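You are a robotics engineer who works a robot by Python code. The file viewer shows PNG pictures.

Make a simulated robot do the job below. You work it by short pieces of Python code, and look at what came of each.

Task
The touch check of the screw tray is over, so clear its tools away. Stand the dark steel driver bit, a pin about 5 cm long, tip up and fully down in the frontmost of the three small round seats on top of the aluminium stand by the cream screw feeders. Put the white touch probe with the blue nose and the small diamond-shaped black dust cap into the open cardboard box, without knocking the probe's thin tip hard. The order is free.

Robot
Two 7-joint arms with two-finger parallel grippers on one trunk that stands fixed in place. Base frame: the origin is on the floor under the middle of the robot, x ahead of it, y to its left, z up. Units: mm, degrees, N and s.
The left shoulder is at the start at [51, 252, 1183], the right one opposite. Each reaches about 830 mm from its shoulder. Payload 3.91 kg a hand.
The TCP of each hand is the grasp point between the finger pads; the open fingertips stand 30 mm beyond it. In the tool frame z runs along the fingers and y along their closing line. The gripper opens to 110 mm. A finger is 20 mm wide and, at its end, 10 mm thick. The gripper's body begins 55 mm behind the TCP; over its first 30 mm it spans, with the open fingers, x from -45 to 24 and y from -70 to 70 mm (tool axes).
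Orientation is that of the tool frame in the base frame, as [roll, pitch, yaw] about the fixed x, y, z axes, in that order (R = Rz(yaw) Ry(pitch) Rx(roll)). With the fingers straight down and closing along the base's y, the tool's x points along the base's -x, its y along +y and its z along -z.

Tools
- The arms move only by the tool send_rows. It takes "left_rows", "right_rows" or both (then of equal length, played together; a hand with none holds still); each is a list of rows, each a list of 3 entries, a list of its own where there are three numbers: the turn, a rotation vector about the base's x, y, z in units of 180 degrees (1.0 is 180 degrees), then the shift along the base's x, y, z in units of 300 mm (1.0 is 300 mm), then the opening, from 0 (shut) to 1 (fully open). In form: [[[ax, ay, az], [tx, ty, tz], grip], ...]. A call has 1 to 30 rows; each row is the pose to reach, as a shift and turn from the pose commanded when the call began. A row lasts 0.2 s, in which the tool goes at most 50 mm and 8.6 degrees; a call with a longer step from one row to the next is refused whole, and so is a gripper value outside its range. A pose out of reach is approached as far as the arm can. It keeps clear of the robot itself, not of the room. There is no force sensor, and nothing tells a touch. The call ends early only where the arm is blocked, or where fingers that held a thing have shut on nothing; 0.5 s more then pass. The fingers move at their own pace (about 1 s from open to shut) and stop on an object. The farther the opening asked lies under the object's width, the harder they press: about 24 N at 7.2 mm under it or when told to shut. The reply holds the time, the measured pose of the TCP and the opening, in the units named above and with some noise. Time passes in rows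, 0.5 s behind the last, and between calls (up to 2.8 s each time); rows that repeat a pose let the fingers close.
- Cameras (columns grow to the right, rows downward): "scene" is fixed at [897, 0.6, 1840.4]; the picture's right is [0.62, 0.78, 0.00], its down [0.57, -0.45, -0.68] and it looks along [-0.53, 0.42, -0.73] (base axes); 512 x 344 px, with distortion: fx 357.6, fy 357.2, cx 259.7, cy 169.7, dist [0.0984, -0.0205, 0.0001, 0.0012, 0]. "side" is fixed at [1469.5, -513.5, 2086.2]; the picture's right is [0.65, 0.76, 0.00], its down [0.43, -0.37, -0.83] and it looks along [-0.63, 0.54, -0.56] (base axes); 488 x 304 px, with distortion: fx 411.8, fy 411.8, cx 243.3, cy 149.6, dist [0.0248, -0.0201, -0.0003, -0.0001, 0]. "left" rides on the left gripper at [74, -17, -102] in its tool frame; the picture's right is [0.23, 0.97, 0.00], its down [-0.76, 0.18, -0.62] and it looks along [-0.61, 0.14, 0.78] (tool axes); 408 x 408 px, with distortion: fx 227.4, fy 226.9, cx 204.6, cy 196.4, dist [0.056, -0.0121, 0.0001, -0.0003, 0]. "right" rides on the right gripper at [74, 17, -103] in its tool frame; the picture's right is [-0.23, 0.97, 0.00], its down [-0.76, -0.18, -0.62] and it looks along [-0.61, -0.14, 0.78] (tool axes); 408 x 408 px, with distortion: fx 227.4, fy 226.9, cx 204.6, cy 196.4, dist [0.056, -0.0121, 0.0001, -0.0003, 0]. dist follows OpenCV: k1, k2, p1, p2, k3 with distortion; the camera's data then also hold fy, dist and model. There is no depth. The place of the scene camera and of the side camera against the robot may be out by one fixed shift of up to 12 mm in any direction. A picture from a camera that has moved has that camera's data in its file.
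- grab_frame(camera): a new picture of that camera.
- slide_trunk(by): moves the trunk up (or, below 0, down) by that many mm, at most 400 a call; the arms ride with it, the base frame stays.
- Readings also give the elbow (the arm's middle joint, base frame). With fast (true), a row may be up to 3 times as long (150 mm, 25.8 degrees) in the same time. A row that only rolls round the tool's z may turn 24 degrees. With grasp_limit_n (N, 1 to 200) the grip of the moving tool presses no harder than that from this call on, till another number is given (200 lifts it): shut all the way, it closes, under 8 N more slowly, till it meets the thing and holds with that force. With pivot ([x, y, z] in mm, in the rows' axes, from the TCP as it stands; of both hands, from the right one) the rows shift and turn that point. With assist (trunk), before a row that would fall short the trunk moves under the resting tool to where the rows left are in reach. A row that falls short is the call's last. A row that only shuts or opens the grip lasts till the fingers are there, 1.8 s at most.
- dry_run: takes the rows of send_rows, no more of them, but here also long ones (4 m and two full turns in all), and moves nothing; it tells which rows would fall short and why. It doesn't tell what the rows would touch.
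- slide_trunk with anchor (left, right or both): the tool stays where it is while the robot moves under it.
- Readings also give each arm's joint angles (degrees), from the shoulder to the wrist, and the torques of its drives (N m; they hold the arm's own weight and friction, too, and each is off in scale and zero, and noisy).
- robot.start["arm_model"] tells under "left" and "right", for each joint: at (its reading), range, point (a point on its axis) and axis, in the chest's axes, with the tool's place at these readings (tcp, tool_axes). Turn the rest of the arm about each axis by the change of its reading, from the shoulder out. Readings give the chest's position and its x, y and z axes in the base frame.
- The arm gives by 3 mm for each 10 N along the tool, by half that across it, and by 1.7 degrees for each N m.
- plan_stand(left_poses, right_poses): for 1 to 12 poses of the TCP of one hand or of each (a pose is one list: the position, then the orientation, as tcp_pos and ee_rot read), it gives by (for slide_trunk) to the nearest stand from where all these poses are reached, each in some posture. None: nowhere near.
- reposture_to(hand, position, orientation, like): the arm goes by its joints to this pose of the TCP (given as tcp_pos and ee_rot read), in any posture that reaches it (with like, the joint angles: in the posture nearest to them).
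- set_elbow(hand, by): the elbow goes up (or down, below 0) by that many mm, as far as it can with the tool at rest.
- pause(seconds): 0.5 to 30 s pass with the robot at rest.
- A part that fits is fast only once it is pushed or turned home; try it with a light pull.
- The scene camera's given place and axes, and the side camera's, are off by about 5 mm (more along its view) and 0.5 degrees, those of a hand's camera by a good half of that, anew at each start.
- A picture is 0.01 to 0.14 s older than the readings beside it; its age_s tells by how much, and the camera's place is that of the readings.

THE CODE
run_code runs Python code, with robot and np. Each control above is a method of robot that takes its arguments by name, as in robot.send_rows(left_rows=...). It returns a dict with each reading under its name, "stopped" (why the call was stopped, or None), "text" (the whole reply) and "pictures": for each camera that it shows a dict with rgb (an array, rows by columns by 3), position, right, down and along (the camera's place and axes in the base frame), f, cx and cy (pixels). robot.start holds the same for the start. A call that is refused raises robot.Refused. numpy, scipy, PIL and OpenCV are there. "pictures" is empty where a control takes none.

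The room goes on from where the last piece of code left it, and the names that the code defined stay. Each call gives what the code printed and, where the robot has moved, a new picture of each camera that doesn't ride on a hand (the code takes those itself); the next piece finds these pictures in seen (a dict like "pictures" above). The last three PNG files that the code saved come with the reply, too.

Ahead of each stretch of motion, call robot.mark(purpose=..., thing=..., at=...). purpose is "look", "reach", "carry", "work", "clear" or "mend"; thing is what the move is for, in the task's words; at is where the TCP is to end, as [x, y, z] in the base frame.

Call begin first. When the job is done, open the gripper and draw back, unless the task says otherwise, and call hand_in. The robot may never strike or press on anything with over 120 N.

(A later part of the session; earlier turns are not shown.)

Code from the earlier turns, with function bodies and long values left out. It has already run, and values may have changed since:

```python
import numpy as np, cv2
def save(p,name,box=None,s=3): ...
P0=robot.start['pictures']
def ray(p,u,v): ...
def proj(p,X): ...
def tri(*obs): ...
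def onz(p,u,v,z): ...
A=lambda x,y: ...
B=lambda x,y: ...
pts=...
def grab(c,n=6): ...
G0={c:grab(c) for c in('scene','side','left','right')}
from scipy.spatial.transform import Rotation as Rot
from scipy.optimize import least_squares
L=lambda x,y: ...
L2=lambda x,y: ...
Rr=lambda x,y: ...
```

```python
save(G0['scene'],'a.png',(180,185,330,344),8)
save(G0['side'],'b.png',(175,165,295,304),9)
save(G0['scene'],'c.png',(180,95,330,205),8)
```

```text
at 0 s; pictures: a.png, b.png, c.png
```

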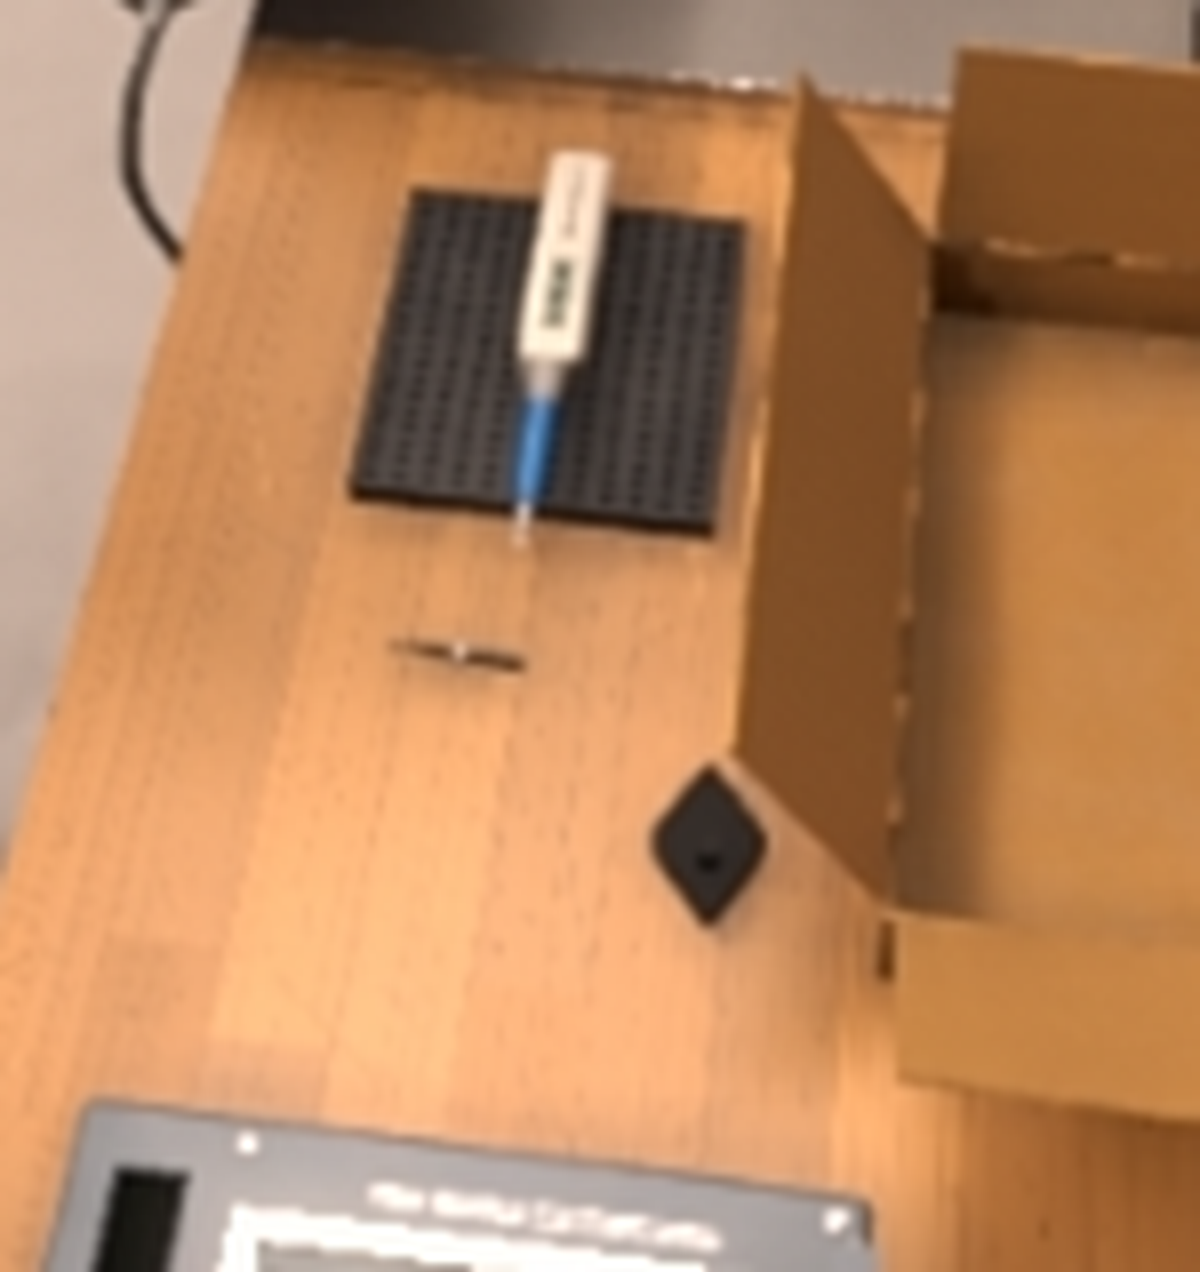

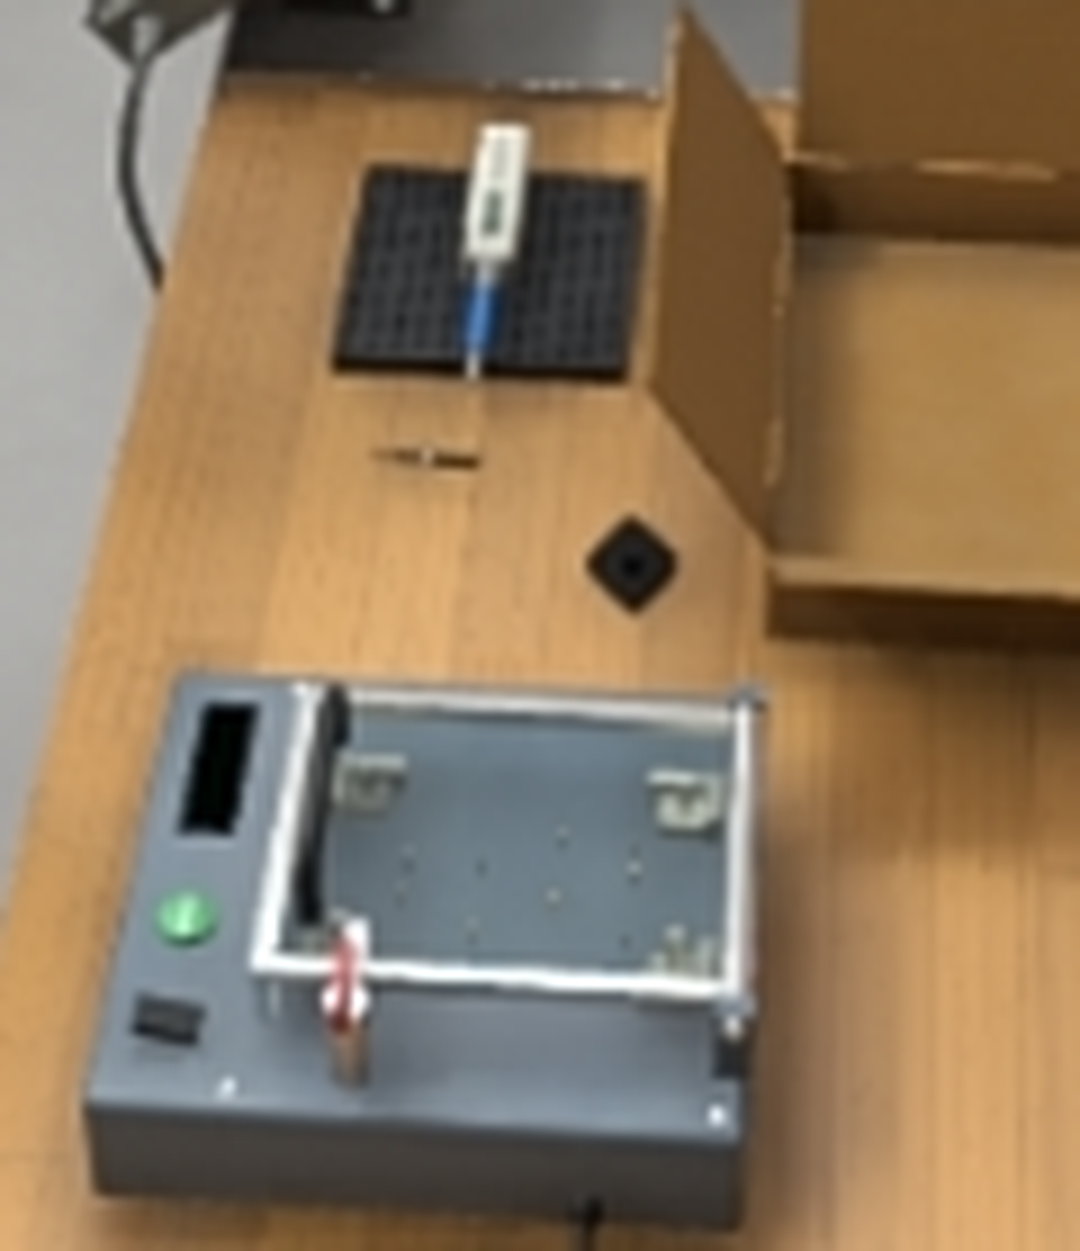

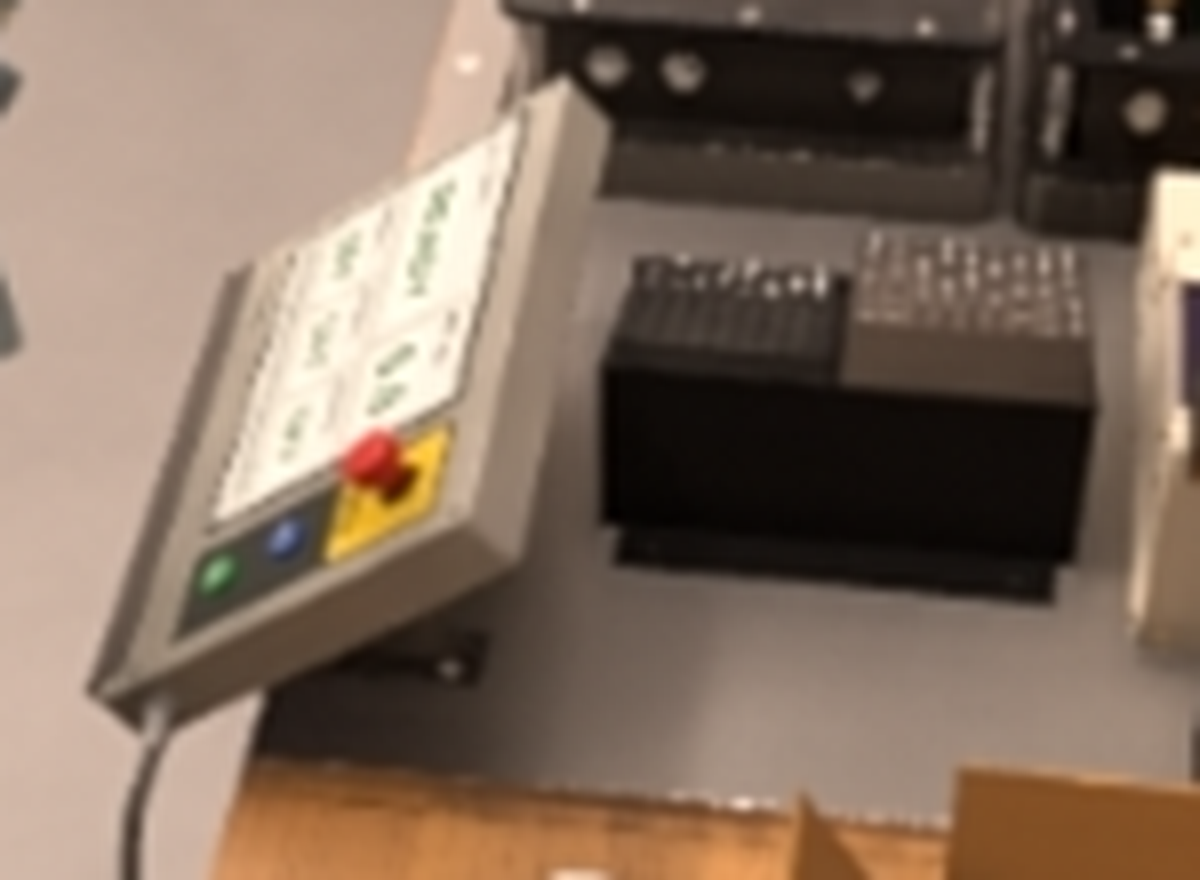

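```python
for c in G0: G0[c]['name']=c; P0[c]['name']=c
def Z(p,x0,y0,s): return lambda x,y:(p,x0+(x+.5)/s-.5,y0+(y+.5)/s-.5)
A2=Z(G0['scene'],180,185,8);B2=Z(G0['side'],175,165,9);A3=Z(G0['scene'],180,95,8);A4=Z(G0['scene'],315,105,9);B4=Z(G0['side'],272,110,13)
OBS={
'bit tip':[A2(391,645),B2(373,454),L(167,755),Rr(728,535)],
'bit butt':[A2(526,664),B2(481,462),L(236,839),Rr(825,607)],
'bit ring':[A2(460,654),B2(427,457),L(207,801),Rr(781,575)],
'cap':[A2(709,845),B2(632,563),L(226,1001)],
'probe tip':[A2(519,546),L(280,810),Rr(910,527)],
'blue end':[A2(528,503),B2(476,347),L(316,790),Rr(963,472)],
'blue start':[A2(541,398),B2(484,284),L(400,744),Rr(1087,338)],
'label':[A2(558,293),B2(493,214),L(488,698),Rr(1243,198)],
'probe back top':[A2(582,153),B2(506,125),L(643,607)],
'mat FL':[A2(349,487),B2(333,359),L(243,636),Rr(824,321)],
'mat FR':[A2(715,521),B2(629,369),L(412,886),Rr(1088,555)],
'mat BL':[A2(412,188),B2(366,167),L(534,446)],
'mat BR':[A2(748,220),B2(645,179),L(678,738)],
'flapL1':[A2(803,70),B2(683,3)],
'flapL2':[A2(732,750),B2(648,385),L(138,1219)],
'fix screw1':[A2(247,1142),Rr(399,993)],
'fix screw2':[A2(836,1219),Rr(701,1172),L(66,1234)],
'fix green':[B2(186,915),Rr(181,1167)],
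'disp1':[A2(118,1168),B2(205,704),Rr(318,975)],
'disp2':[A2(190,1174),B2(258,705),Rr(352,997)],
'stop':[A3(371,455),B(205,211),L(915,205)],
'blue btn':[A3(285,536),B(163,259),L(815,43)],
'yellow1':[A3(326,565),L(770,192)],
'yellow2':[A3(432,511),L(857,372)],
'pend corner':[A3(470,524),L(838,470)],
'blk':[A4(234,336),L2(484,815)],
'bolt':[A4(354,742),L2(350,775)],
'plug1':[A4(212,613),L2(386,473)],
'purple1':[A4(118,371),L2(596,476)],
'plug2':[A4(560,645),B4(625,640)],
'bolt2':[A4(699,773),B4(764,757)],
'plug3':[A4(1230,942),B(1006,388)],
'tscrew':[A4(1091,102),B4(1196,178)],
'tscrew2':[A(1191,467),B(1060,381)],
'conn':[A4(377,57),B4(428,116)],
'conn2':[A4(73,35),B4(105,103)],
'base corner':[A3(1054,603),L2(393,215)],
'seat1':[A4(840,338),B4(806,236)],
'seat2':[A4(943,346),B4(902,240)],
'seat3':[A4(1050,352),B4(1000,244)],
'seat1 mid':[A4(836,353),B4(804,255)],
'seat2 mid':[A4(939,361),B4(900,260)],
'seat3 mid':[A4(1045,368),B4(997,263)],
'stand NL':[A4(146,380),B4(160,310),L2(415,740)],
'stand NR':[A4(1146,455),B4(1097,333)],
}
for k in ['boxrim NL','boxrim NR','boxrim FL','boxrim FR','flapF1','flapF2','flapR1','flapR2','flapN2','floorFL','table corner','table corner2','pendant top']:
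    OBS[k]=[A(*pts[k][0]),B(*pts[k][1])]
CN=['scene','side','left','right']
CORR={c:np.zeros(6) for c in CN}
def cor(p,C=None):
    c=(C or CORR)[p['name']]
    M=np.stack([p['right'],p['down'],p['along']],1)
    U,_,Vt=np.linalg.svd(M);M=U@Vt
    M2=M@Rot.from_rotvec(np.radians(c[:3])).as_matrix()
    q=dict(p);q['position']=p['position']+M@c[3:];q['right'],q['down'],q['along']=M2.T
    return q
def fproj(p,X):
    d=X-p['position'];z=d@p['along'];x=d@p['right']/z;y=d@p['down']/z
    k1,k2,p1,p2,k3=p['dist'];r=x*x+y*y;g=1+k1*r+k2*r*r
    return np.array([p['f']*(x*g+2*p1*x*y+p2*(r+2*x*x))+p['cx'],p['fy']*(y*g+p1*(r+2*y*y)+2*p2*x*y)+p['cy']])
LEVEL=[['mat FL','mat FR','mat BL','mat BR'],['seat1','seat2','seat3'],['seat1 mid','seat2 mid','seat3 mid'],['stand NL','stand NR'],['tscrew','tscrew2'],['fix screw1','fix screw2','disp1','disp2'],['bit tip','bit butt','bit ring'],['boxrim NL','boxrim NR','boxrim FL','boxrim FR'],['table corner','table corner2']]
def BA(show=True):
    global CORR,PT
    names=list(OBS)
    X0=np.array([tri(*[(cor(p),u,v) for p,u,v in OBS[k]])[0] for k in names])
    pics={id(o[0]):o[0] for k in names for o in OBS[k]}
    def res(x):
        C={c:x[6*i:6*i+6] for i,c in enumerate(CN)};X=dict(zip(names,x[24:].reshape(-1,3)))
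        Q={i:cor(p,C) for i,p in pics.items()}
        r=[]
        for k in names:
            for p,u,v in OBS[k]: r+=list((fproj(Q[id(p)],X[k])-[u,v])/0.4)
        for c in CN:
            r+=list(C[c]/(np.array([.5,.5,.5,7,7,9]) if c in('scene','side') else np.array([.3,.3,.3,2.5,2.5,3])))
        for g in LEVEL:
            z=np.array([X[k][2] for k in g]);r+=list((z-z.mean())/.7)
        return np.array(r)
    s=least_squares(res,np.r_[np.concatenate([CORR[c] for c in CN]),X0.ravel()],loss='soft_l1',f_scale=2)
    CORR={c:s.x[6*i:6*i+6] for i,c in enumerate(CN)};PT=dict(zip(names,s.x[24:].reshape(-1,3)))
    cov=np.linalg.inv(s.jac.T@s.jac);sd=np.sqrt(np.diag(cov))
    for i,c in enumerate(CN): print(c,CORR[c].round(2),sd[6*i:6*i+6].round(2))
    for i,k in enumerate(names):
        if show is True or k in show: print(k,PT[k].round(1),sd[24+3*i:27+3*i].round(1),[round(float(np.linalg.norm(fproj(cor(p),PT[k])-[u,v])),1) for p,u,v in OBS[k]])
np.set_printoptions(suppress=True)
BA()
```

```text
scene [  0.41  -0.29  -0.27  -9.78  -4.37 -13.41] [0.22 0.2  0.21 3.9  4.36 4.34]
side [ 0.03  0.18  0.38 -1.16 -0.95  3.53] [0.18 0.18 0.21 5.11 5.25 8.2 ]
left [ 0.34  0.08 -0.28  1.57 -1.15  0.93] [0.24 0.21 0.2  2.36 2.33 2.33]
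right [-0.2  -0.06  0.07 -0.14  1.57  1.24] [0.25 0.23 0.21 2.19 2.38 2.41]
bit tip [416.8 242.  868.3] [3.  2.9 4.6] [0.3, 0.3, 0.3, 0.1]
bit butt [452.9 279.5 867.8] [3.1 3.  4.6] [0.5, 0.2, 0.2, 0.3]
bit ring [435.8 262.  868.2] [3.  2.9 4.6] [0.3, 0.4, 0.3, 0.2]
cap [549.1 289.6 865.5] [3.3 3.1 4.8] [0.2, 0.2, 0.2]
probe tip [422.8 297.7 888.1] [3.  3.  4.6] [0.4, 0.2, 0.2]
blue end [408.7 312.5 887.9] [3.  3.  4.6] [0.3, 0.3, 0.2, 0.1]
blue start [375.9 343.9 889.6] [2.9 3.1 4.6] [0.1, 0.1, 0.5, 0.4]
label [344.8 375.8 897.8] [2.9 3.2 4.5] [0.1, 0.0, 0.1, 0.1]
probe back top [293.1 427.7 896.3] [3.  3.3 4.8] [0.2, 0.1, 0.2]
mat FL [353.  266.7 872.8] [2.9 2.8 4.6] [0.1, 0.3, 0.2, 0.1]
mat FR [454.3 369.3 873.2] [3.1 3.2 4.6] [0.3, 0.2, 0.0, 0.1]
mat BL [249.7 368.8 873.3] [3.  3.1 4.7] [0.2, 0.1, 0.1]
mat BR [351.2 470.5 873.3] [3.1 3.6 4.6] [0.3, 0.2, 0.2]
flapL1 [ 380.   470.1 1001.9] [5.6 5.5 7.7] [0.1, 0.1]
flapL2 [ 581.4  269.2 1010.5] [3.2 2.8 3.9] [0.3, 0.3, 0.3]
fix screw1 [554.4  98.9 923.9] [3.3 2.7 4.2] [0.1, 0.1]
fix screw2 [684.3 228.2 924. ] [3.7 3.  4.2] [0.1, 0.1, 0.1]
fix green [623.8  -8.9 928.5] [3.7 3.  4.3] [0.2, 0.2]
disp1 [536.6  64.5 924.1] [3.3 2.8 4.2] [0.4, 0.2, 0.7]
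disp2 [551.5  79.7 924.1] [3.3 2.7 4.2] [0.2, 0.1, 0.2]
stop [ 141.5  432.3 1022.2] [2.8 3.1 4.3] [0.2, 0.2, 0.2]
blue btn [113.7 402.7 969.3] [3.  3.1 4.8] [0.2, 0.5, 0.1]
yellow1 [148.6 401.9 981.2] [2.9 3.1 4.7] [0.0, 0.0]
yellow2 [ 182.   435.7 1019.1] [2.8 3.1 4.3] [0.0, 0.0]
pend corner [ 206.1  438.5 1029. ] [2.7 3.1 4.2] [0.1, 0.0]
blk [ 399.5  691.5 1104.3] [3.2 4.1 3.8] [0.2, 0.1]
bolt [ 452.3  720.6 1018.1] [3.7 4.8 5. ] [20.1, 1.0]
plug1 [378.6 746.4 909.1] [3.5 5.  5.3] [0.4, 0.3]
purple1 [ 321.9  733.2 1007.6] [3.3 4.7 4.5] [0.1, 0.1]
plug2 [472.2 843.3 907.9] [5.9 9.4 9.2] [0.0, 0.1]
bolt2 [539.4 847.6 889.6] [5.4 9.  8.8] [0.2, 0.3]
plug3 [702.  945.  876.1] [4.9 9.  7.9] [0.1, 0.1]
tscrew [ 378.4 1345.9  870.5] [ 6.6 12.4  7.9] [0.1, 0.1]
tscrew2 [ 725.5 1001.5  870.5] [5.  9.3 7.9] [0.1, 0.2]
conn [ 209.4 1020.   953.5] [11.7 16.5 13.3] [0.1, 0.1]
conn2 [117.4 920.8 958.1] [14.  16.4 14.5] [0.0, 0.0]
base corner [289.6 705.3 876.7] [3.4 4.9 5.6] [0.2, 0.1]
seat1 [ 528.6  841.9 1111.4] [4.6 7.3 5.6] [0.1, 0.1]
seat2 [ 551.8  864.6 1111.4] [4.6 7.5 5.6] [0.1, 0.1]
seat3 [ 575.1  888.7 1111.3] [4.6 7.8 5.6] [0.1, 0.1]
seat1 mid [ 528.8  842.8 1103.9] [4.6 7.3 5.7] [0.1, 0.1]
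seat2 mid [ 552.2  865.6 1103.9] [4.6 7.5 5.7] [0.0, 0.1]
seat3 mid [ 575.5  889.3 1103.9] [4.6 7.7 5.6] [0.1, 0.1]
stand NL [ 386.6  667.  1088.8] [3.1 4.  3.7] [0.3, 0.3, 0.1]
stand NR [ 613.8  896.7 1088.8] [4.1 6.  3.9] [0.1, 0.2]
boxrim NL [622.  308.3 911.5] [3.7 3.3 5. ] [0.2, 0.4]
boxrim NR [776.2 465.6 911.4] [4.1 4.2 5. ] [0.3, 0.5]
boxrim FL [427.1 504.4 911.5] [3.9 4.1 5.1] [0.1, 0.2]
boxrim FR [580.4 659.2 911.5] [4.  5.1 5.1] [0.1, 0.1]
flapF1 [ 412.1  522.  1005.8] [5.4 5.9 7.7] [0.1, 0.1]
flapF2 [ 563.   674.1 1008.9] [4.7 6.9 7.2] [0.0, 0.1]
flapR1 [643.2 720.6 986.1] [4.5 7.1 7.1] [0.2, 0.4]
flapR2 [835.2 527.9 981.8] [4.3 4.8 5.5] [0.1, 0.2]
flapN2 [828.1 412.1 968.9] [4.2 4.1 5.4] [0.1, 0.2]
floorFL [432.1 503.1 867.8] [5.1 5.5 8.1] [0.1, 0.1]
table corner [127.7 361.2 858.1] [6.  4.  6.9] [0.2, 0.3]
table corner2 [733.9 959.3 858.1] [4.8 8.4 6.9] [0.1, 0.2]
pendant top [  -1.1  644.6 1034.8] [15.2 11.9 13.1] [0.2, 0.3]
at 0 s; pictures: none, as the robot has not moved
```

```python
del OBS['bolt']
BA(show=['bit tip','bit butt','cap','seat1','seat3','stand NL','stand NR','label','probe tip','probe back top','blue start','mat FL','mat BR','flapL1','flapL2'])
TH=np.radians(45.3);ea=np.array([np.cos(TH),np.sin(TH),0]);eb=np.array([-np.sin(TH),np.cos(TH),0]);ez=np.array([0,0,1.])
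W=lambda a,b,z:a*ea+b*eb+z*ez
T=lambda X:np.array([np.dot(X,ea),np.dot(X,eb),X[2]]).round(1)
for k in PT: print(k,T(PT[k]),end='; ')
def frame(z,x):
    z=np.array(z,float);z/=np.linalg.norm(z);x=np.array(x,float);x=x-z*(x@z);x/=np.linalg.norm(x)
    return Rot.from_matrix(np.stack([x,np.cross(z,x),z],1))
eul=lambda R:[float(v) for v in R.as_euler('xyz',degrees=True)]
AM=robot.start['arm_model']['left']
def FK(q,st=robot.start):
    Cp=np.array(st['chest position']);Ca=np.array(st['chest axes']).T
    R=np.eye(3);t=np.zeros(3);J=[]
    for i in range(7):
        p=np.array(AM['point'][i]);ax=np.array(AM['axis'][i]);ax=ax/np.linalg.norm(ax)
        J.append(Cp+Ca@(R@p+t))
        Ri=Rot.from_rotvec(ax*np.radians(q[i]-AM['at'][i])).as_matrix()
        t=R@(p-Ri@p)+t;R=R@Ri
    return Cp+Ca@(R@np.array(AM['tcp'])+t),Rot.from_matrix(Ca@R@np.array(AM['tool_axes']).T),np.array(J)
print();p,R,J=FK(AM['at']);print(p,eul(R),J.round())
RG=np.array(AM['range'])
def IK(p,R,q0,st=robot.start,w=.02):
    def f(q):
        P,Q,_=FK(q,st);return np.r_[P-p,np.degrees((Q*R.inv()).as_rotvec())*3,w*(q-q0)]
    s=least_squares(f,np.clip(q0,RG[:,0]+1,RG[:,1]-1),bounds=(RG[:,0],RG[:,1]));return s.x,np.linalg.norm(s.fun[:6])
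def Rins(th,yaw):
    d=np.array([np.cos(np.radians(yaw)),np.sin(np.radians(yaw)),0]);t=np.radians(th)
    return frame(d*np.cos(t)-ez*np.sin(t),ez)
S=PT['seat1']
for th,yaw in[(0,105),(0,90),(10,95),(15,85),(25,50),(25,70),(35,50),(45,50)]:
    R=Rins(th,yaw);p=S+ez*16-R.apply([0,0,27])
    r=robot.plan_stand(left_poses=[[*map(float,p),*eul(R)]]);print(th,yaw,r['text'][:200])
```

```text
scene [  0.43  -0.31  -0.2   -8.75  -3.2  -13.1 ] [0.22 0.2  0.21 3.86 4.31 4.36]
side [ 0.03  0.19  0.43 -0.79 -0.56  4.18] [0.18 0.18 0.21 5.08 5.23 8.26]
left [ 0.28  0.08 -0.25  1.51 -1.3   0.48] [0.23 0.21 0.2  2.35 2.34 2.32]
right [-0.22 -0.07  0.07 -0.04  1.68  1.34] [0.25 0.23 0.21 2.18 2.4  2.41]
bit tip [417.3 242.  868.1] [3.  2.9 4.6] [0.3, 0.3, 0.3, 0.1]
bit butt [453.4 279.5 867.7] [3.1 3.  4.6] [0.5, 0.2, 0.2, 0.3]
cap [549.7 289.5 865.4] [3.3 3.1 4.8] [0.2, 0.2, 0.2]
probe tip [423.4 297.8 887.8] [3.  3.  4.6] [0.3, 0.2, 0.2]
blue start [376.4 344.1 889.3] [2.9 3.1 4.6] [0.1, 0.1, 0.5, 0.4]
label [345.4 376.  897.4] [2.9 3.2 4.6] [0.1, 0.0, 0.1, 0.1]
probe back top [293.6 428.  895.8] [3.  3.3 4.8] [0.2, 0.1, 0.2]
mat FL [353.5 266.8 872.5] [2.9 2.8 4.6] [0.1, 0.3, 0.3, 0.1]
mat BR [351.8 470.8 872.9] [3.1 3.6 4.7] [0.2, 0.1, 0.1]
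flapL1 [ 380.8  470.1 1001.6] [5.6 5.5 7.7] [0.1, 0.1]
flapL2 [ 582.1  269.1 1010.5] [3.2 2.8 3.9] [0.3, 0.3, 0.3]
seat1 [ 529.9  841.3 1111. ] [4.6 7.3 5.7] [0.1, 0.1]
seat3 [ 576.4  888.  1111. ] [4.6 7.8 5.6] [0.1, 0.1]
stand NL [ 387.3  667.7 1088.3] [3.1 4.  3.7] [0.4, 0.3, 0.3]
stand NR [ 615.   896.1 1088.3] [4.1 6.  3.9] [0.1, 0.2]
bit tip [ 465.6 -126.4  868.1]; bit butt [ 517.6 -125.7  867.7]; bit ring [ 493.2 -125.8  868.1]; cap [ 592.4 -187.1  865.4]; probe tip [509.5 -91.5 887.8]; blue end [510.  -71.  887.7]; blue start [509.4 -25.5 889.3]; label [510.2  19.  897.4]; probe back top [510.7  92.4 895.8]; mat FL [438.3 -63.6 872.5]; mat FR [582.6 -63.5 872.9]; mat BL [438.2  81.9 872.9]; mat BR [582.1  81.1 872.9]; flapL1 [ 602.    60.  1001.6]; flapL2 [ 600.7 -224.4 1010.5]; fix screw1 [ 460.6 -324.9  924. ]; fix screw2 [ 643.9 -326.4  924.1]; fix green [ 432.8 -450.   928.6]; disp1 [ 423.7 -336.4  924.2]; disp2 [ 445.  -336.3  924.1]; stop [ 407.3  203.8 1021.3]; blue btn [366.7 202.7 968.5]; yellow1 [390.6 177.3 980.3]; yellow2 [ 438.3  177.3 1018.2]; pend corner [ 457.3  162.1 1028.1]; blk [ 773.6  202.5 1103.9]; plug1 [797.7 255.9 908.6]; purple1 [ 748.6  287.1 1007.1]; plug2 [932.  256.7 907.4]; bolt2 [982.2 211.9 889. ]; plug3 [1165.6  164.7  875.5]; tscrew [1223.4  676.7  869.7]; tscrew2 [1222.4  187.8  869.7]; conn [873.1 568.3 952.6]; conn2 [737.9 564.4 957.1]; base corner [705.9 290.4 876.1]; seat1 [ 970.7  215.1 1111. ]; seat2 [1003.2  214.6 1111. ]; seat3 [1036.6  214.9 1111. ]; seat1 mid [ 971.4  215.7 1103.6]; seat2 mid [1004.1  215.  1103.5]; seat3 mid [1037.3  215.1 1103.5]; stand NL [ 747.   194.4 1088.3]; stand NR [1069.5  193.2 1088.3]; boxrim NL [ 657.  -225.7  911.2]; boxrim NR [ 877.  -224.9  911.1]; boxrim FL [659.4  50.6 911.2]; boxrim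 FR [877.   50.2 911.2]; flapF1 [ 661.5   73.5 1005.6]; flapF2 [ 875.6   72.9 1008.6]; flapR1 [964.8  48.6 985.7]; flapR2 [ 962.8 -223.1  981.5]; flapN2 [ 875.5 -299.5  968.7]; floorFL [662.   46.2 867.4]; table corner [347.1 163.5 857.5]; table corner2 [1198.2  152.   857.5]; pendant top [ 458.2  454.9 1033.8]; 
[ 209.45365  300.66173 1380.34485] [-179.9976658436326, -0.005320164375524185, -179.95260988547435] [[  51.  183. 1184.]
 [  51.  253. 1184.]
 [  34.  326. 1249.]
 [  11.  484. 1421.]
 [  75.  437. 1486.]
 [ 209.  301. 1570.]
 [ 209.  301. 1515.]]
solution.py:74: UserWarning: Gimbal lock detected. Setting third angle to zero since it is not possible to uniquely determine all angles.
0 105 by: None
0 90 by: -100.0
10 95 by: None
15 85 by: -100.0
25 50 by: 0.0
25 70 by: 0.0
35 50 by: 0.0
45 50 by: None
at 0 s; pictures: scene, side
```

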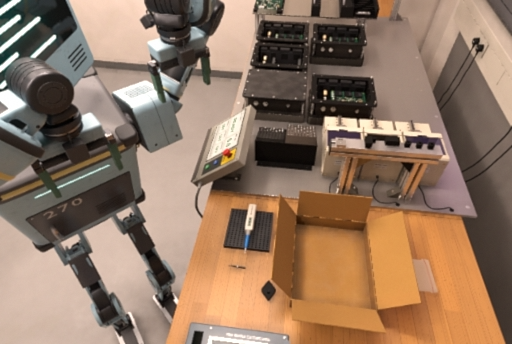

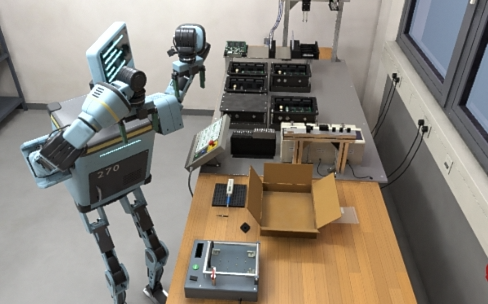

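```python
save(G0['scene'],'a.png',(0,0,240,200),5)
save(G0['side'],'b.png',(70,10,230,160),7)
save(G0['left'],'c.png',None,3)
```

```text
at 0 s; pictures: a.png, b.png, c.png
```

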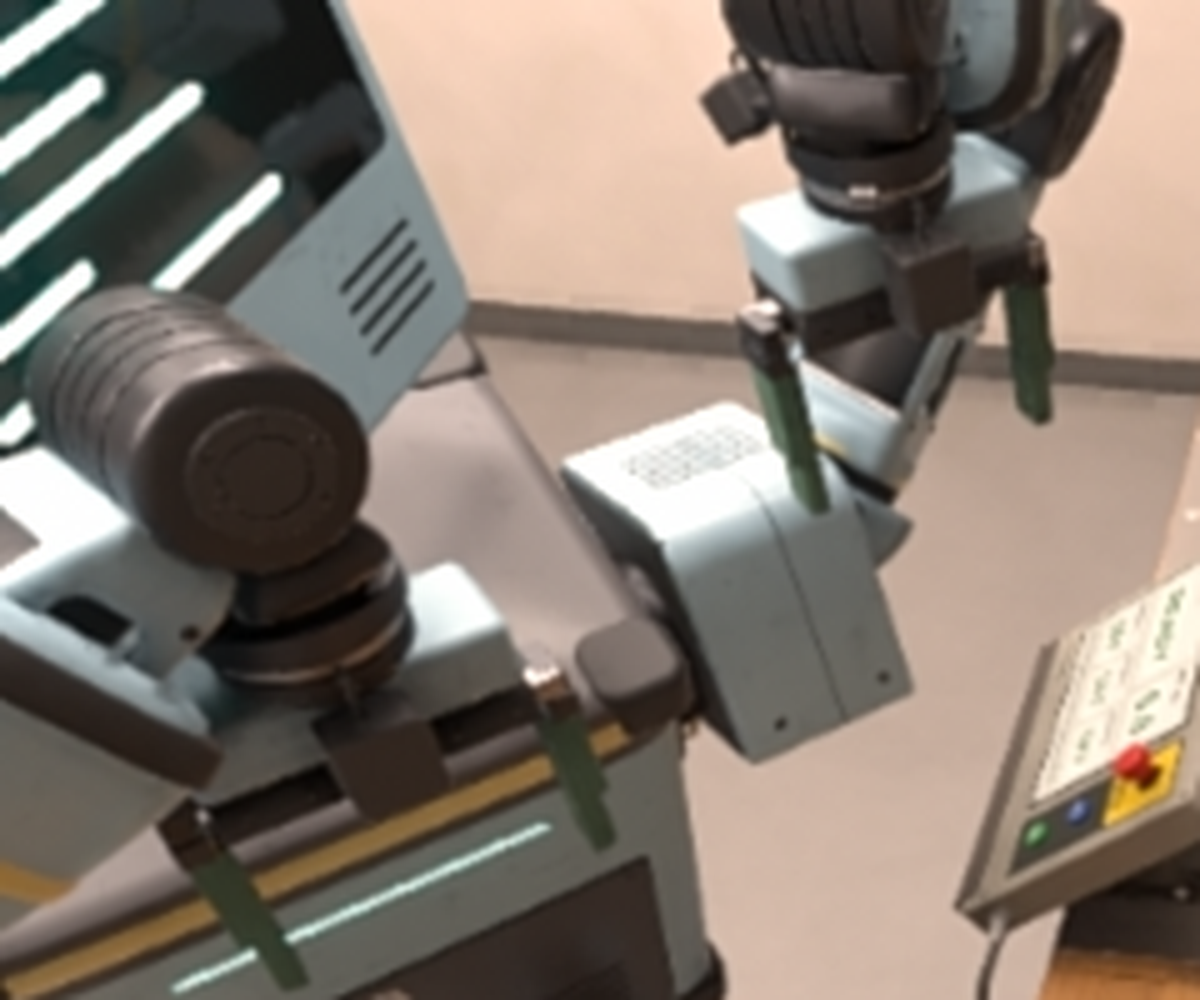

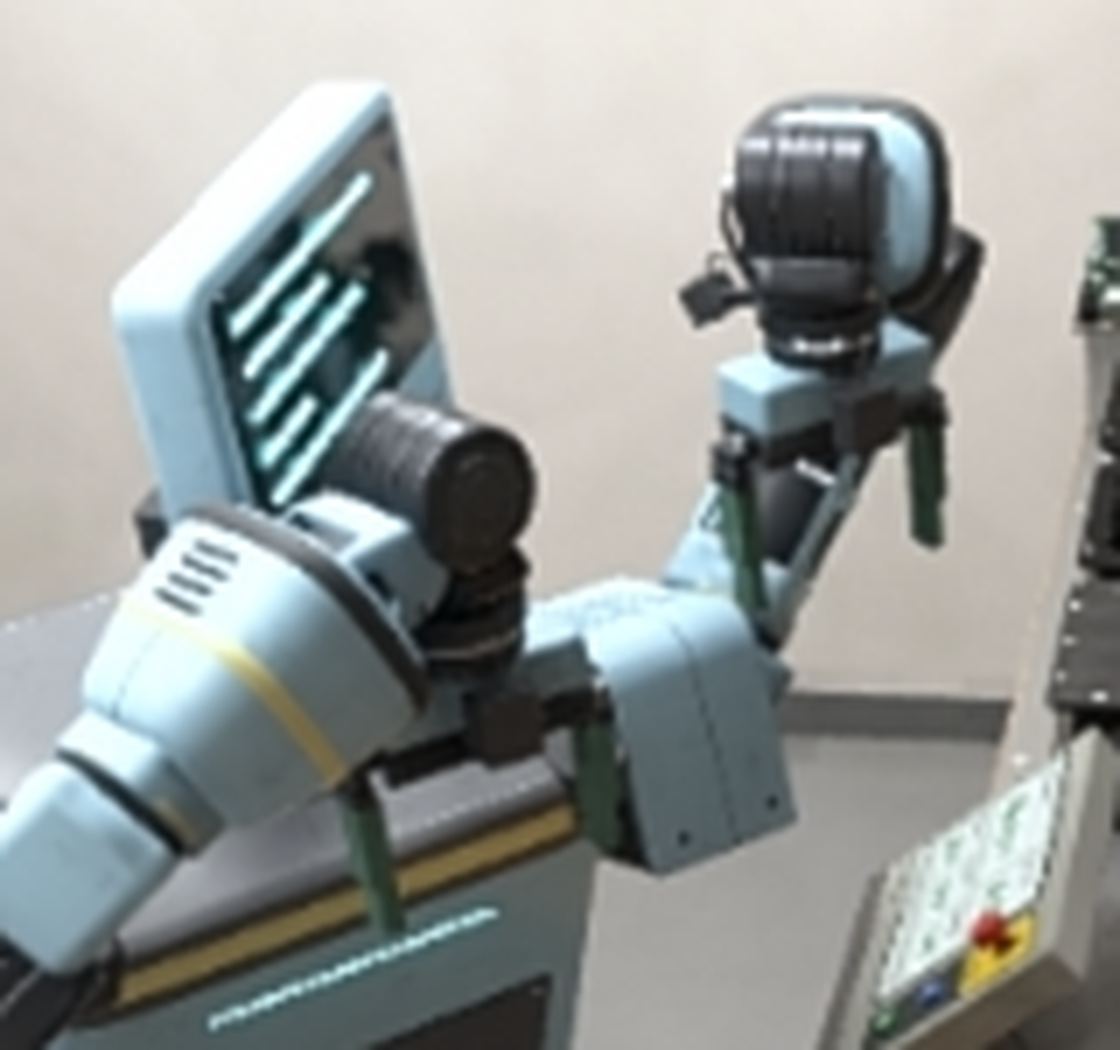

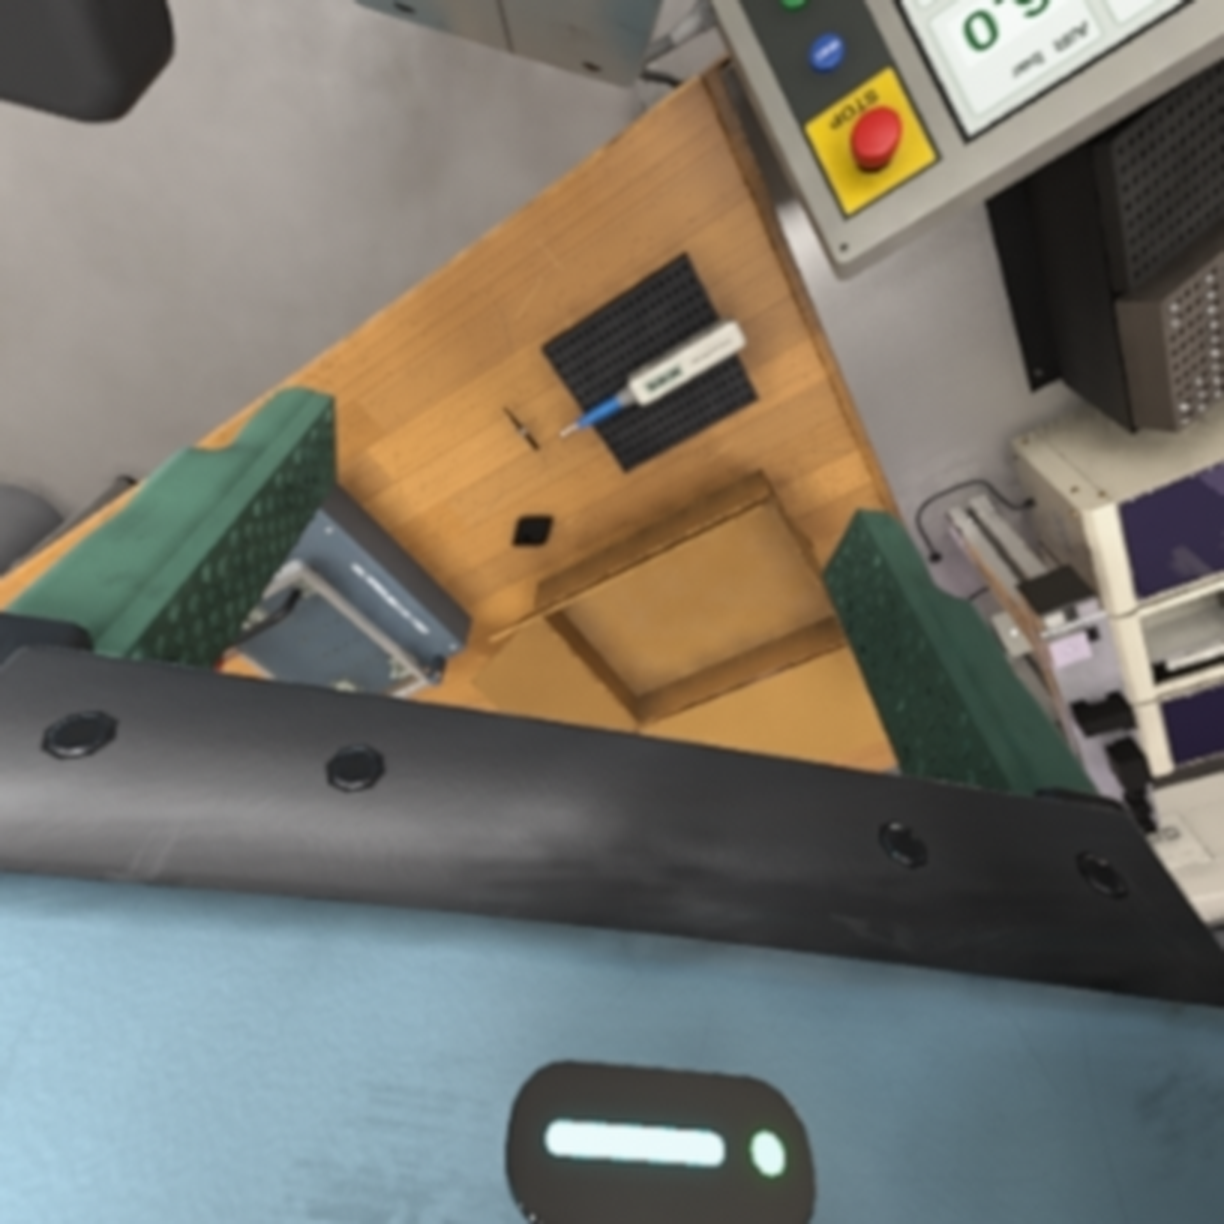

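```python
from scipy.spatial.transform import Slerp, RotationSpline
from scipy.interpolate import PchipInterpolator
CMD={'p':np.array(robot.start['left_tcp_pos'],float),'R':Rot.from_euler('xyz',[180,0,180],degrees=True),'g':1.0}
def path(wps,vmax=42,wmax=7.5,start=None,ease=True):
    c=start or CMD
    Ps=[c['p']]+[np.array(w[0],float) for w in wps];Rs=[c['R']]+[w[1] for w in wps];Gs=[c['g']]+[w[2] for w in wps]
    d=[max(np.linalg.norm(Ps[i+1]-Ps[i])/vmax,np.degrees((Rs[i+1]*Rs[i].inv()).magnitude())/wmax,1e-3) for i in range(len(wps))]
    s=np.r_[0,np.cumsum(d)]
    fp=PchipInterpolator(s,np.array(Ps));fr=Slerp(s,Rot.concatenate(Rs))
    ss=np.linspace(0,s[-1],600);pp=fp(ss);rr=fr(ss)
    dd=np.maximum(np.linalg.norm(np.diff(pp,axis=0),axis=1)/vmax,np.degrees((rr[1:]*rr[:-1].inv()).magnitude())/wmax)+1e-9
    cs=np.r_[0,np.cumsum(dd)];n=max(1,int(np.ceil(cs[-1]+(1 if ease and cs[-1]>1.5 else 0))))
    w=np.ones(n)
    if ease and n>2:w[0]=.6;w[-1]=.4
    u=np.clip(np.interp(np.cumsum(w)/w.sum()*cs[-1],cs,ss),0,s[-1])
    return [(fp(x),fr(x),float(np.interp(x,s,Gs))) for x in u]
def rows(poses):
    return [[[float(v) for v in (R*CMD['R'].inv()).as_rotvec()/np.pi],[float(v) for v in (p-CMD['p'])/300],float(g)] for p,R,g in poses]
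def dry(poses):
    r=robot.dry_run(left_rows=rows(poses));print(r['text']);return r
LAST=robot.start
def go(poses,**kw):
    global LAST
    r=robot.send_rows(left_rows=rows(poses),**kw);LAST=r
    CMD['p'],CMD['R'],CMD['g']=np.array(poses[-1][0]),poses[-1][1],poses[-1][2]
    Rm=Rot.from_euler('xyz',r['left_ee_rot'],degrees=True)
    print('n',len(poses),'stopped',r['stopped'],'t',r['time'],'pos',r['left_tcp_pos'],'T',T(np.array(r['left_tcp_pos'])),'err',(r['left_tcp_pos']-CMD['p']).round(1),'rerr',np.degrees((Rm*CMD['R'].inv()).as_rotvec()).round(2),'w',r['left_width'])
    print(' q',r['left_joint angles'],'tq',r['left_joint torques'],'elbow',r['left_elbow'],'chest',r['chest position'])
    if r['stopped']:print(r['text'])
    return r
def track(poses,q=None,every=3):
    q=np.array(LAST['left_joint angles'] if q is None else q,float)
    for i,(p,R,g) in enumerate(poses):
        q,e=IK(p,R,q,LAST)
        if i%every==0 or i==len(poses)-1 or e>2: print(i,T(p),q.round(),round(e,1),'elbow',T(FK(q,LAST)[2][3]))
    return q
for sgn in(1,-1):
    Rp=frame(-ez,sgn*eb)
    ps=path([(W(505,30,1080),Rp,.5),(W(510,35,907),Rp,.5)])
    print(sgn);q=track(ps);dry(ps)
```

```text
1
0 [ 375.1   57.5 1361.6] [  35.  130.   39.  112.  -27.  112. -137.] 0.0 elbow [ 365.7  332.9 1412.5]
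3 [ 442.7   40.6 1265.8] [  26.  119.   36.  121.  -44.  104. -152.] 0.0 elbow [ 425.3  333.2 1359.2]
6 [ 491.2   30.  1158.4] [  16.  108.   29.  127.  -61.   96. -169.] 0.0 elbow [ 463.1  333.5 1299.5]
8 [ 505.    30.  1080.8] [ -66.   97.  106.  132.  -78.  104. -172.] 10.7 elbow [ 496.1  322.2 1194.6]
9 [ 506.8   31.8 1041.3] [ -66.   95.   98.  134.  -84.   99. -172.] 13.8 elbow [ 491.7  329.1 1190.1]
10 [ 508.3   33.3 1001.8] [ -49.   95.   72.  135.  -90.   91. -172.] 15.1 elbow [ 489.1  332.8 1193.4]
11 [509.4  34.4 962.3] [   0.  114.    3.  134.  -90.   62. -172.] 12.1 elbow [ 486.1  299.7 1299. ]
12 [510.   34.9 922.8] [  -8.  127.   -3.  132.  -90.   42. -172.] 5.5 elbow [ 493.3  240.6 1340.7]
13 [510.  35. 907.] [ -12.  130.   -4.  131.  -90.   36. -172.] 2.6 elbow [ 498.3  219.4 1343.6]
left hand would fall short: row 9, 10, 11, 12, 13, 14 (row 9: joint 7 at its end (1 is at the shoulder); short by 27.0 mm and 4.0 degrees; another posture of the arm reaches the last pose; with assist the robot looks for a place from which the rows are in reach)
-1
0 [ 367.9   58.9 1379.2] [  37.  133.   38.  109.  -25.  113. -132.] 0.0 elbow [ 350.5  330.6 1423.7]
3 [ 404.    48.  1364.7] [  37.  136.   30.  108.  -29.  109. -118.] 0.0 elbow [ 345.9  324.7 1430.7]
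6 [ 435.3   39.  1332.2] [  37.  138.   21.  110.  -32.  102. -103.] 0.0 elbow [ 342.8  320.4 1435.4]
9 [ 461.4   32.3 1284.6] [ 36. 140.  12. 115. -34.  92. -86.] 0.0 elbow [ 340.6  314.3 1440.8]
12 [ 482.    28.2 1225.2] [ 34. 142.   3. 120. -37.  79. -68.] 0.0 elbow [ 341.2  300.8 1449. ]
15 [ 496.5   27.3 1157. ] [ 28. 146.  -5. 126. -39.  64. -50.] 0.0 elbow [ 349.2  274.  1459.7]
18 [ 504.8   29.8 1083.2] [ 19. 147. -10. 131. -44.  49. -27.] 0.0 elbow [ 377.5  241.7 1458.2]
21 [508.9  33.9 963.6] [ -3. 147. -13. 132. -61.  26. -14.] 0.0 elbow [ 447.4  172.8 1422.3]
23 [510.  35. 907.] [-15. 147. -12. 130. -76.  18.   0.] 0.0 elbow [ 481.1  138.  1386.5]
every row is in reach
at 0 s; pictures: scene, side
```

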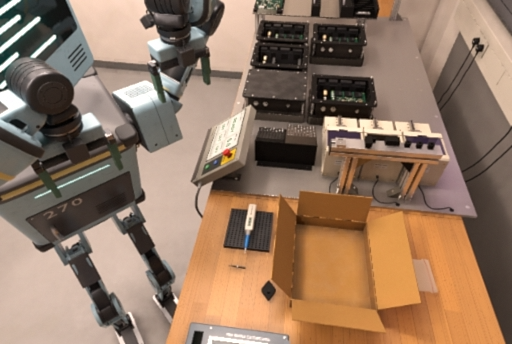

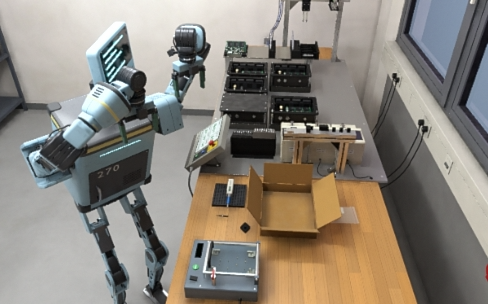

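```python
def manifold(p,R,st=None,angs=range(-20,181,20)):
    st=st or LAST
    sh=FK(AM['at'],st)[2][1];wr=p-R.apply([0,0,190.]);u=wr-sh;D=np.linalg.norm(u);u/=D
    up=ez-u*u[2];up/=np.linalg.norm(up);out=np.cross(up,u)
    print('wrist dist',D.round(),'wrist',T(wr))
    for an in angs:
        n=np.cos(np.radians(an))*up+np.sin(np.radians(an))*out
        def f(q):
            P,Q,J=FK(q,st);e=J[3]-sh;e-=u*(e@u);e/=np.linalg.norm(e)
            return np.r_[P-p,np.degrees((Q*R.inv()).as_rotvec())*3,(e-n)*100]
        sols=[]
        for q5,q6,q7 in[(-70,60,-100),(-70,60,100),(100,-50,-100),(100,-50,100),(100,50,0),(-100,-50,0)]:
            s=least_squares(f,[20,np.clip(140-an*.6,0,140),10,90,q5,q6,q7],bounds=(RG[:,0],RG[:,1]),max_nfev=40)
            if np.linalg.norm(s.fun)<1 and not any(np.abs(s.x-o).max()<3 for o in sols): sols.append(s.x)
        if sols: print('  ',an,'elbow',T(FK(sols[0],st)[2][3]).round(),[s.round().astype(int).tolist() for s in sols])
def tilt(th,yaw=45.3):
    d=np.array([np.cos(np.radians(yaw)),np.sin(np.radians(yaw)),0]);t=np.radians(th)
    return frame(d*np.sin(t)-ez*np.cos(t),-d)
print('probe');manifold(W(510,35,907),frame(-ez,-eb))
print('box');manifold(W(760,-50,902),frame(-ez,-eb))
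R=tilt(20);print('bit');manifold(W(485,-126,865)-R.apply([0,0,30]),R)
R=Rins(20,65);print('ins');manifold(S+ez*18-R.apply([0,0,27]),R)
```

```text
probe
wrist dist 325.0 wrist [ 510.   35. 1097.]
   20 elbow [ 483.  145. 1384.] [[-15, 146, -11, 130, -78, 20, 1]]
   40 elbow [ 499.  228. 1338.] [[-12, 128, -4, 130, -89, 38, 6]]
   60 elbow [ 502.  293. 1267.] [[-13, 111, 7, 130, -95, 57, 5]]
   80 elbow [ 490.  332. 1180.] [[-57, 95, 61, 130, -101, 75, 2]]
   100 elbow [ 466.  340. 1087.] [[25, 74, -12, 130, -108, 94, -3]]
   120 elbow [ 432.  318. 1000.] [[21, 57, 1, 130, -117, 111, -10], [21, 57, 1, 130, 63, -111, 170]]
box
wrist dist 584.0 wrist [ 760.  -50. 1092.]
   20 elbow [ 535.   78. 1260.] [[-46, 146, 8, 60, -25, 52, -58], [-46, 146, 8, 60, 155, -52, 122]]
   40 elbow [ 544.  117. 1237.] [[-50, 137, 28, 60, -48, 58, -48], [-50, 137, 28, 60, 132, -58, 132]]
   60 elbow [ 549.  147. 1202.] [[-59, 130, 52, 60, -68, 67, -41], [-59, 130, 52, 60, 112, -67, 139], [121, 50, -128, 60, 112, -67, 139]]
   80 elbow [ 548.  164. 1159.] [[106, 54, -99, 60, -86, 77, -39], [106, 54, -99, 60, 94, -77, 141]]
   100 elbow [ 541.  167. 1113.] [[90, 53, -68, 60, -103, 87, -40], [90, 53, -68, 60, 77, -87, 140]]
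   120 elbow [ 529.  154. 1070.] [[78, 47, -41, 60, -120, 97, -44], [78, 47, -41, 60, 60, -97, 136]]
   140 elbow [ 514.  128. 1034.] [[71, 39, -19, 60, -139, 105, -50], [71, 39, -19, 60, 41, -105, 130]]
   160 elbow [ 497.   91. 1012.] [[70, 30, 0, 60, -159, 110, -60], [70, 30, 0, 60, 21, -110, 120]]
   180 elbow [ 481.   48. 1004.] [[71, 20, 17, 60, 0, -112, 109]]
bit
wrist dist 349.0 wrist [ 409.8 -126.  1071.7]
   60 elbow [ 540.   92. 1248.] [[-50, 140, 46, 125, -114, 69, -45], [-50, 140, 46, 125, 66, -69, 135]]
   80 elbow [ 549.  133. 1164.] [[110, 49, -109, 125, 60, -85, 127]]
   100 elbow [ 531.  158. 1076.] [[83, 50, -79, 125, -129, 101, -63], [83, 50, -79, 125, 51, -101, 117]]
   120 elbow [489. 162. 993.] [[61, 43, -52, 125, -141, 114, -77], [61, 43, -52, 125, 39, -114, 103]]
ins
wrist dist 564.0 wrist [ 778.7  146.4 1203.2]
   0 elbow [ 506.  144. 1348.] [[-23, 144, -30, 68, 56, -22, -47], [-23, 144, -30, 68, -124, 22, 133]]
   20 elbow [ 506.  197. 1339.] [[-18, 134, -17, 68, 53, -31, -62], [-18, 134, -17, 68, -127, 31, 118]]
   40 elbow [ 507.  243. 1312.] [[-15, 123, -3, 68, 47, -40, -75], [-15, 123, -3, 68, -133, 40, 105]]
   60 elbow [ 508.  278. 1271.] [[-18, 113, 17, 68, -140, 48, 93], [-18, 113, 17, 68, 40, -48, -87]]
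   80 elbow [ 509.  296. 1221.] [[-37, 104, 52, 68, -149, 55, 81], [-37, 104, 52, 68, 31, -55, -99]]
   100 elbow [ 511.  296. 1167.] [[95, 77, -64, 68, -159, 60, 68], [95, 77, -64, 68, 21, -60, -111]]
   120 elbow [ 513.  278. 1117.] [[69, 69, -22, 68, 11, -63, -124]]
   140 elbow [ 515.  243. 1076.] [[64, 59, -1, 68, 0, -65, -137]]
   160 elbow [ 516.  197. 1049.] [[66, 48, 14, 68, -10, -63, -150]]
   180 elbow [ 517.  144. 1040.] [[71, 38, 28, 68, -21, -60, -163], [71, 38, 28, 68, 159, 60, 17]]
at 0 s; pictures: none, as the robot has not moved
```

```python
for th,roll in[(25,0),(25,56),(25,-56),(30,124)]:
    R=tilt(th)*Rot.from_euler('z',roll,degrees=True);print('cap',th,roll);manifold(W(592,-187,865)-R.apply([0,0,30]),R,angs=range(40,100,10))
```

```text
cap 25 0
wrist dist 450.0 wrist [ 499.  -187.  1064.4]
   60 elbow [ 539.   71. 1230.] [[-55, 143, 50, 102, -111, 66, -62], [-55, 143, 50, 102, 69, -66, 118]]
   70 elbow [ 545.   89. 1195.] [[-63, 139, 62, 102, -116, 74, -65], [-63, 139, 62, 102, 64, -74, 115]]
   80 elbow [ 546.  103. 1158.] [[108, 44, -105, 102, 59, -81, 111]]
   90 elbow [ 542.  114. 1119.] [[97, 45, -91, 102, -127, 87, -74], [97, 45, -91, 102, 53, -87, 106]]
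cap 25 56
wrist dist 450.0 wrist [ 499.  -187.  1064.4]
   60 elbow [ 539.   71. 1230.] [[-55, 143, 50, 102, -111, 66, -118], [-55, 143, 50, 102, 69, -66, 62]]
   70 elbow [ 545.   89. 1195.] [[-63, 139, 62, 102, -116, 74, -121], [-63, 139, 62, 102, 64, -74, 59], [117, 41, -118, 102, 64, -74, 59]]
   80 elbow [ 546.  103. 1158.] [[108, 44, -105, 102, 59, -81, 55]]
   90 elbow [ 542.  114. 1119.] [[97, 45, -91, 102, -127, 87, -130], [97, 45, -91, 102, 53, -87, 50]]
cap 25 -56
wrist dist 450.0 wrist [ 499.  -187.  1064.4]
   60 elbow [ 539.   71. 1230.] [[-55, 143, 50, 102, -111, 66, -6]]
   70 elbow [ 545.   89. 1195.] [[-63, 139, 62, 102, -116, 74, -9], [117, 41, -118, 102, 64, -74, 171], [-63, 139, 62, 102, 64, -74, 171]]
   80 elbow [ 546.  103. 1158.] [[108, 44, -105, 102, 59, -81, 167]]
   90 elbow [ 542.  114. 1119.] [[97, 45, -91, 102, -127, 87, -18], [97, 45, -91, 102, 53, -87, 162]]
cap 30 124
wrist dist 442.0 wrist [ 482.  -187.  1055.5]
   50 elbow [ 526.   42. 1258.] [[131, 30, -140, 104, 67, -62, 3]]
   60 elbow [ 538.   64. 1226.] [[-56, 144, 50, 104, 63, -70, -1], [124, 36, -130, 104, 63, -70, -1]]
   70 elbow [ 544.   83. 1190.] [[-64, 140, 61, 104, 58, -77, -5], [116, 40, -119, 104, 58, -77, -5]]
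   80 elbow [ 546.   99. 1153.] [[107, 43, -106, 104, 53, -84, -10]]
   90 elbow [ 541.  110. 1114.] [[97, 44, -92, 104, -132, 90, 165], [97, 44, -92, 104, 48, -90, -15]]
at 0 s; pictures: none, as the robot has not moved
```

```python
Rp=frame(-ez,-eb)
robot.mark(purpose="reach",thing="white touch probe",at=[float(v) for v in W(510,32,907)])
r=go(path([(W(485,36,1200),Slerp([0,1],Rot.concatenate([CMD['R'],Rp]))(.62),.75),(W(510,32,1060),Rp,.55)],wmax=8))
def grabL(n=5):
    p=grab('left',n);p['name']='left';p['tcp']=np.array(LAST['left_tcp_pos']);p['R']=Rot.from_euler('xyz',LAST['left_ee_rot'],degrees=True);return p
L1=grabL();save(L1,'l.png',(0,0,408,270),3)
```

```text
n 18 stopped None t 4.1 pos [334.8, 386.1, 1059.1] T [ 509.9   33.6 1059.1] err [-1.2  1.1 -0.9] rerr [ 0.14 -0.14  0.1 ] w 62.3
 q [18.8, 131.8, -5.6, 131.1, -60.6, 57.7, -13.1] tq [8.46, 10.37, 4.43, -2.73, 0.11, 0.04, -0.01] elbow [92.6, 499.5, 1401.0] chest [32.7, 0.6, 1191.2]
at 4 s; pictures: scene, side, l.png
```

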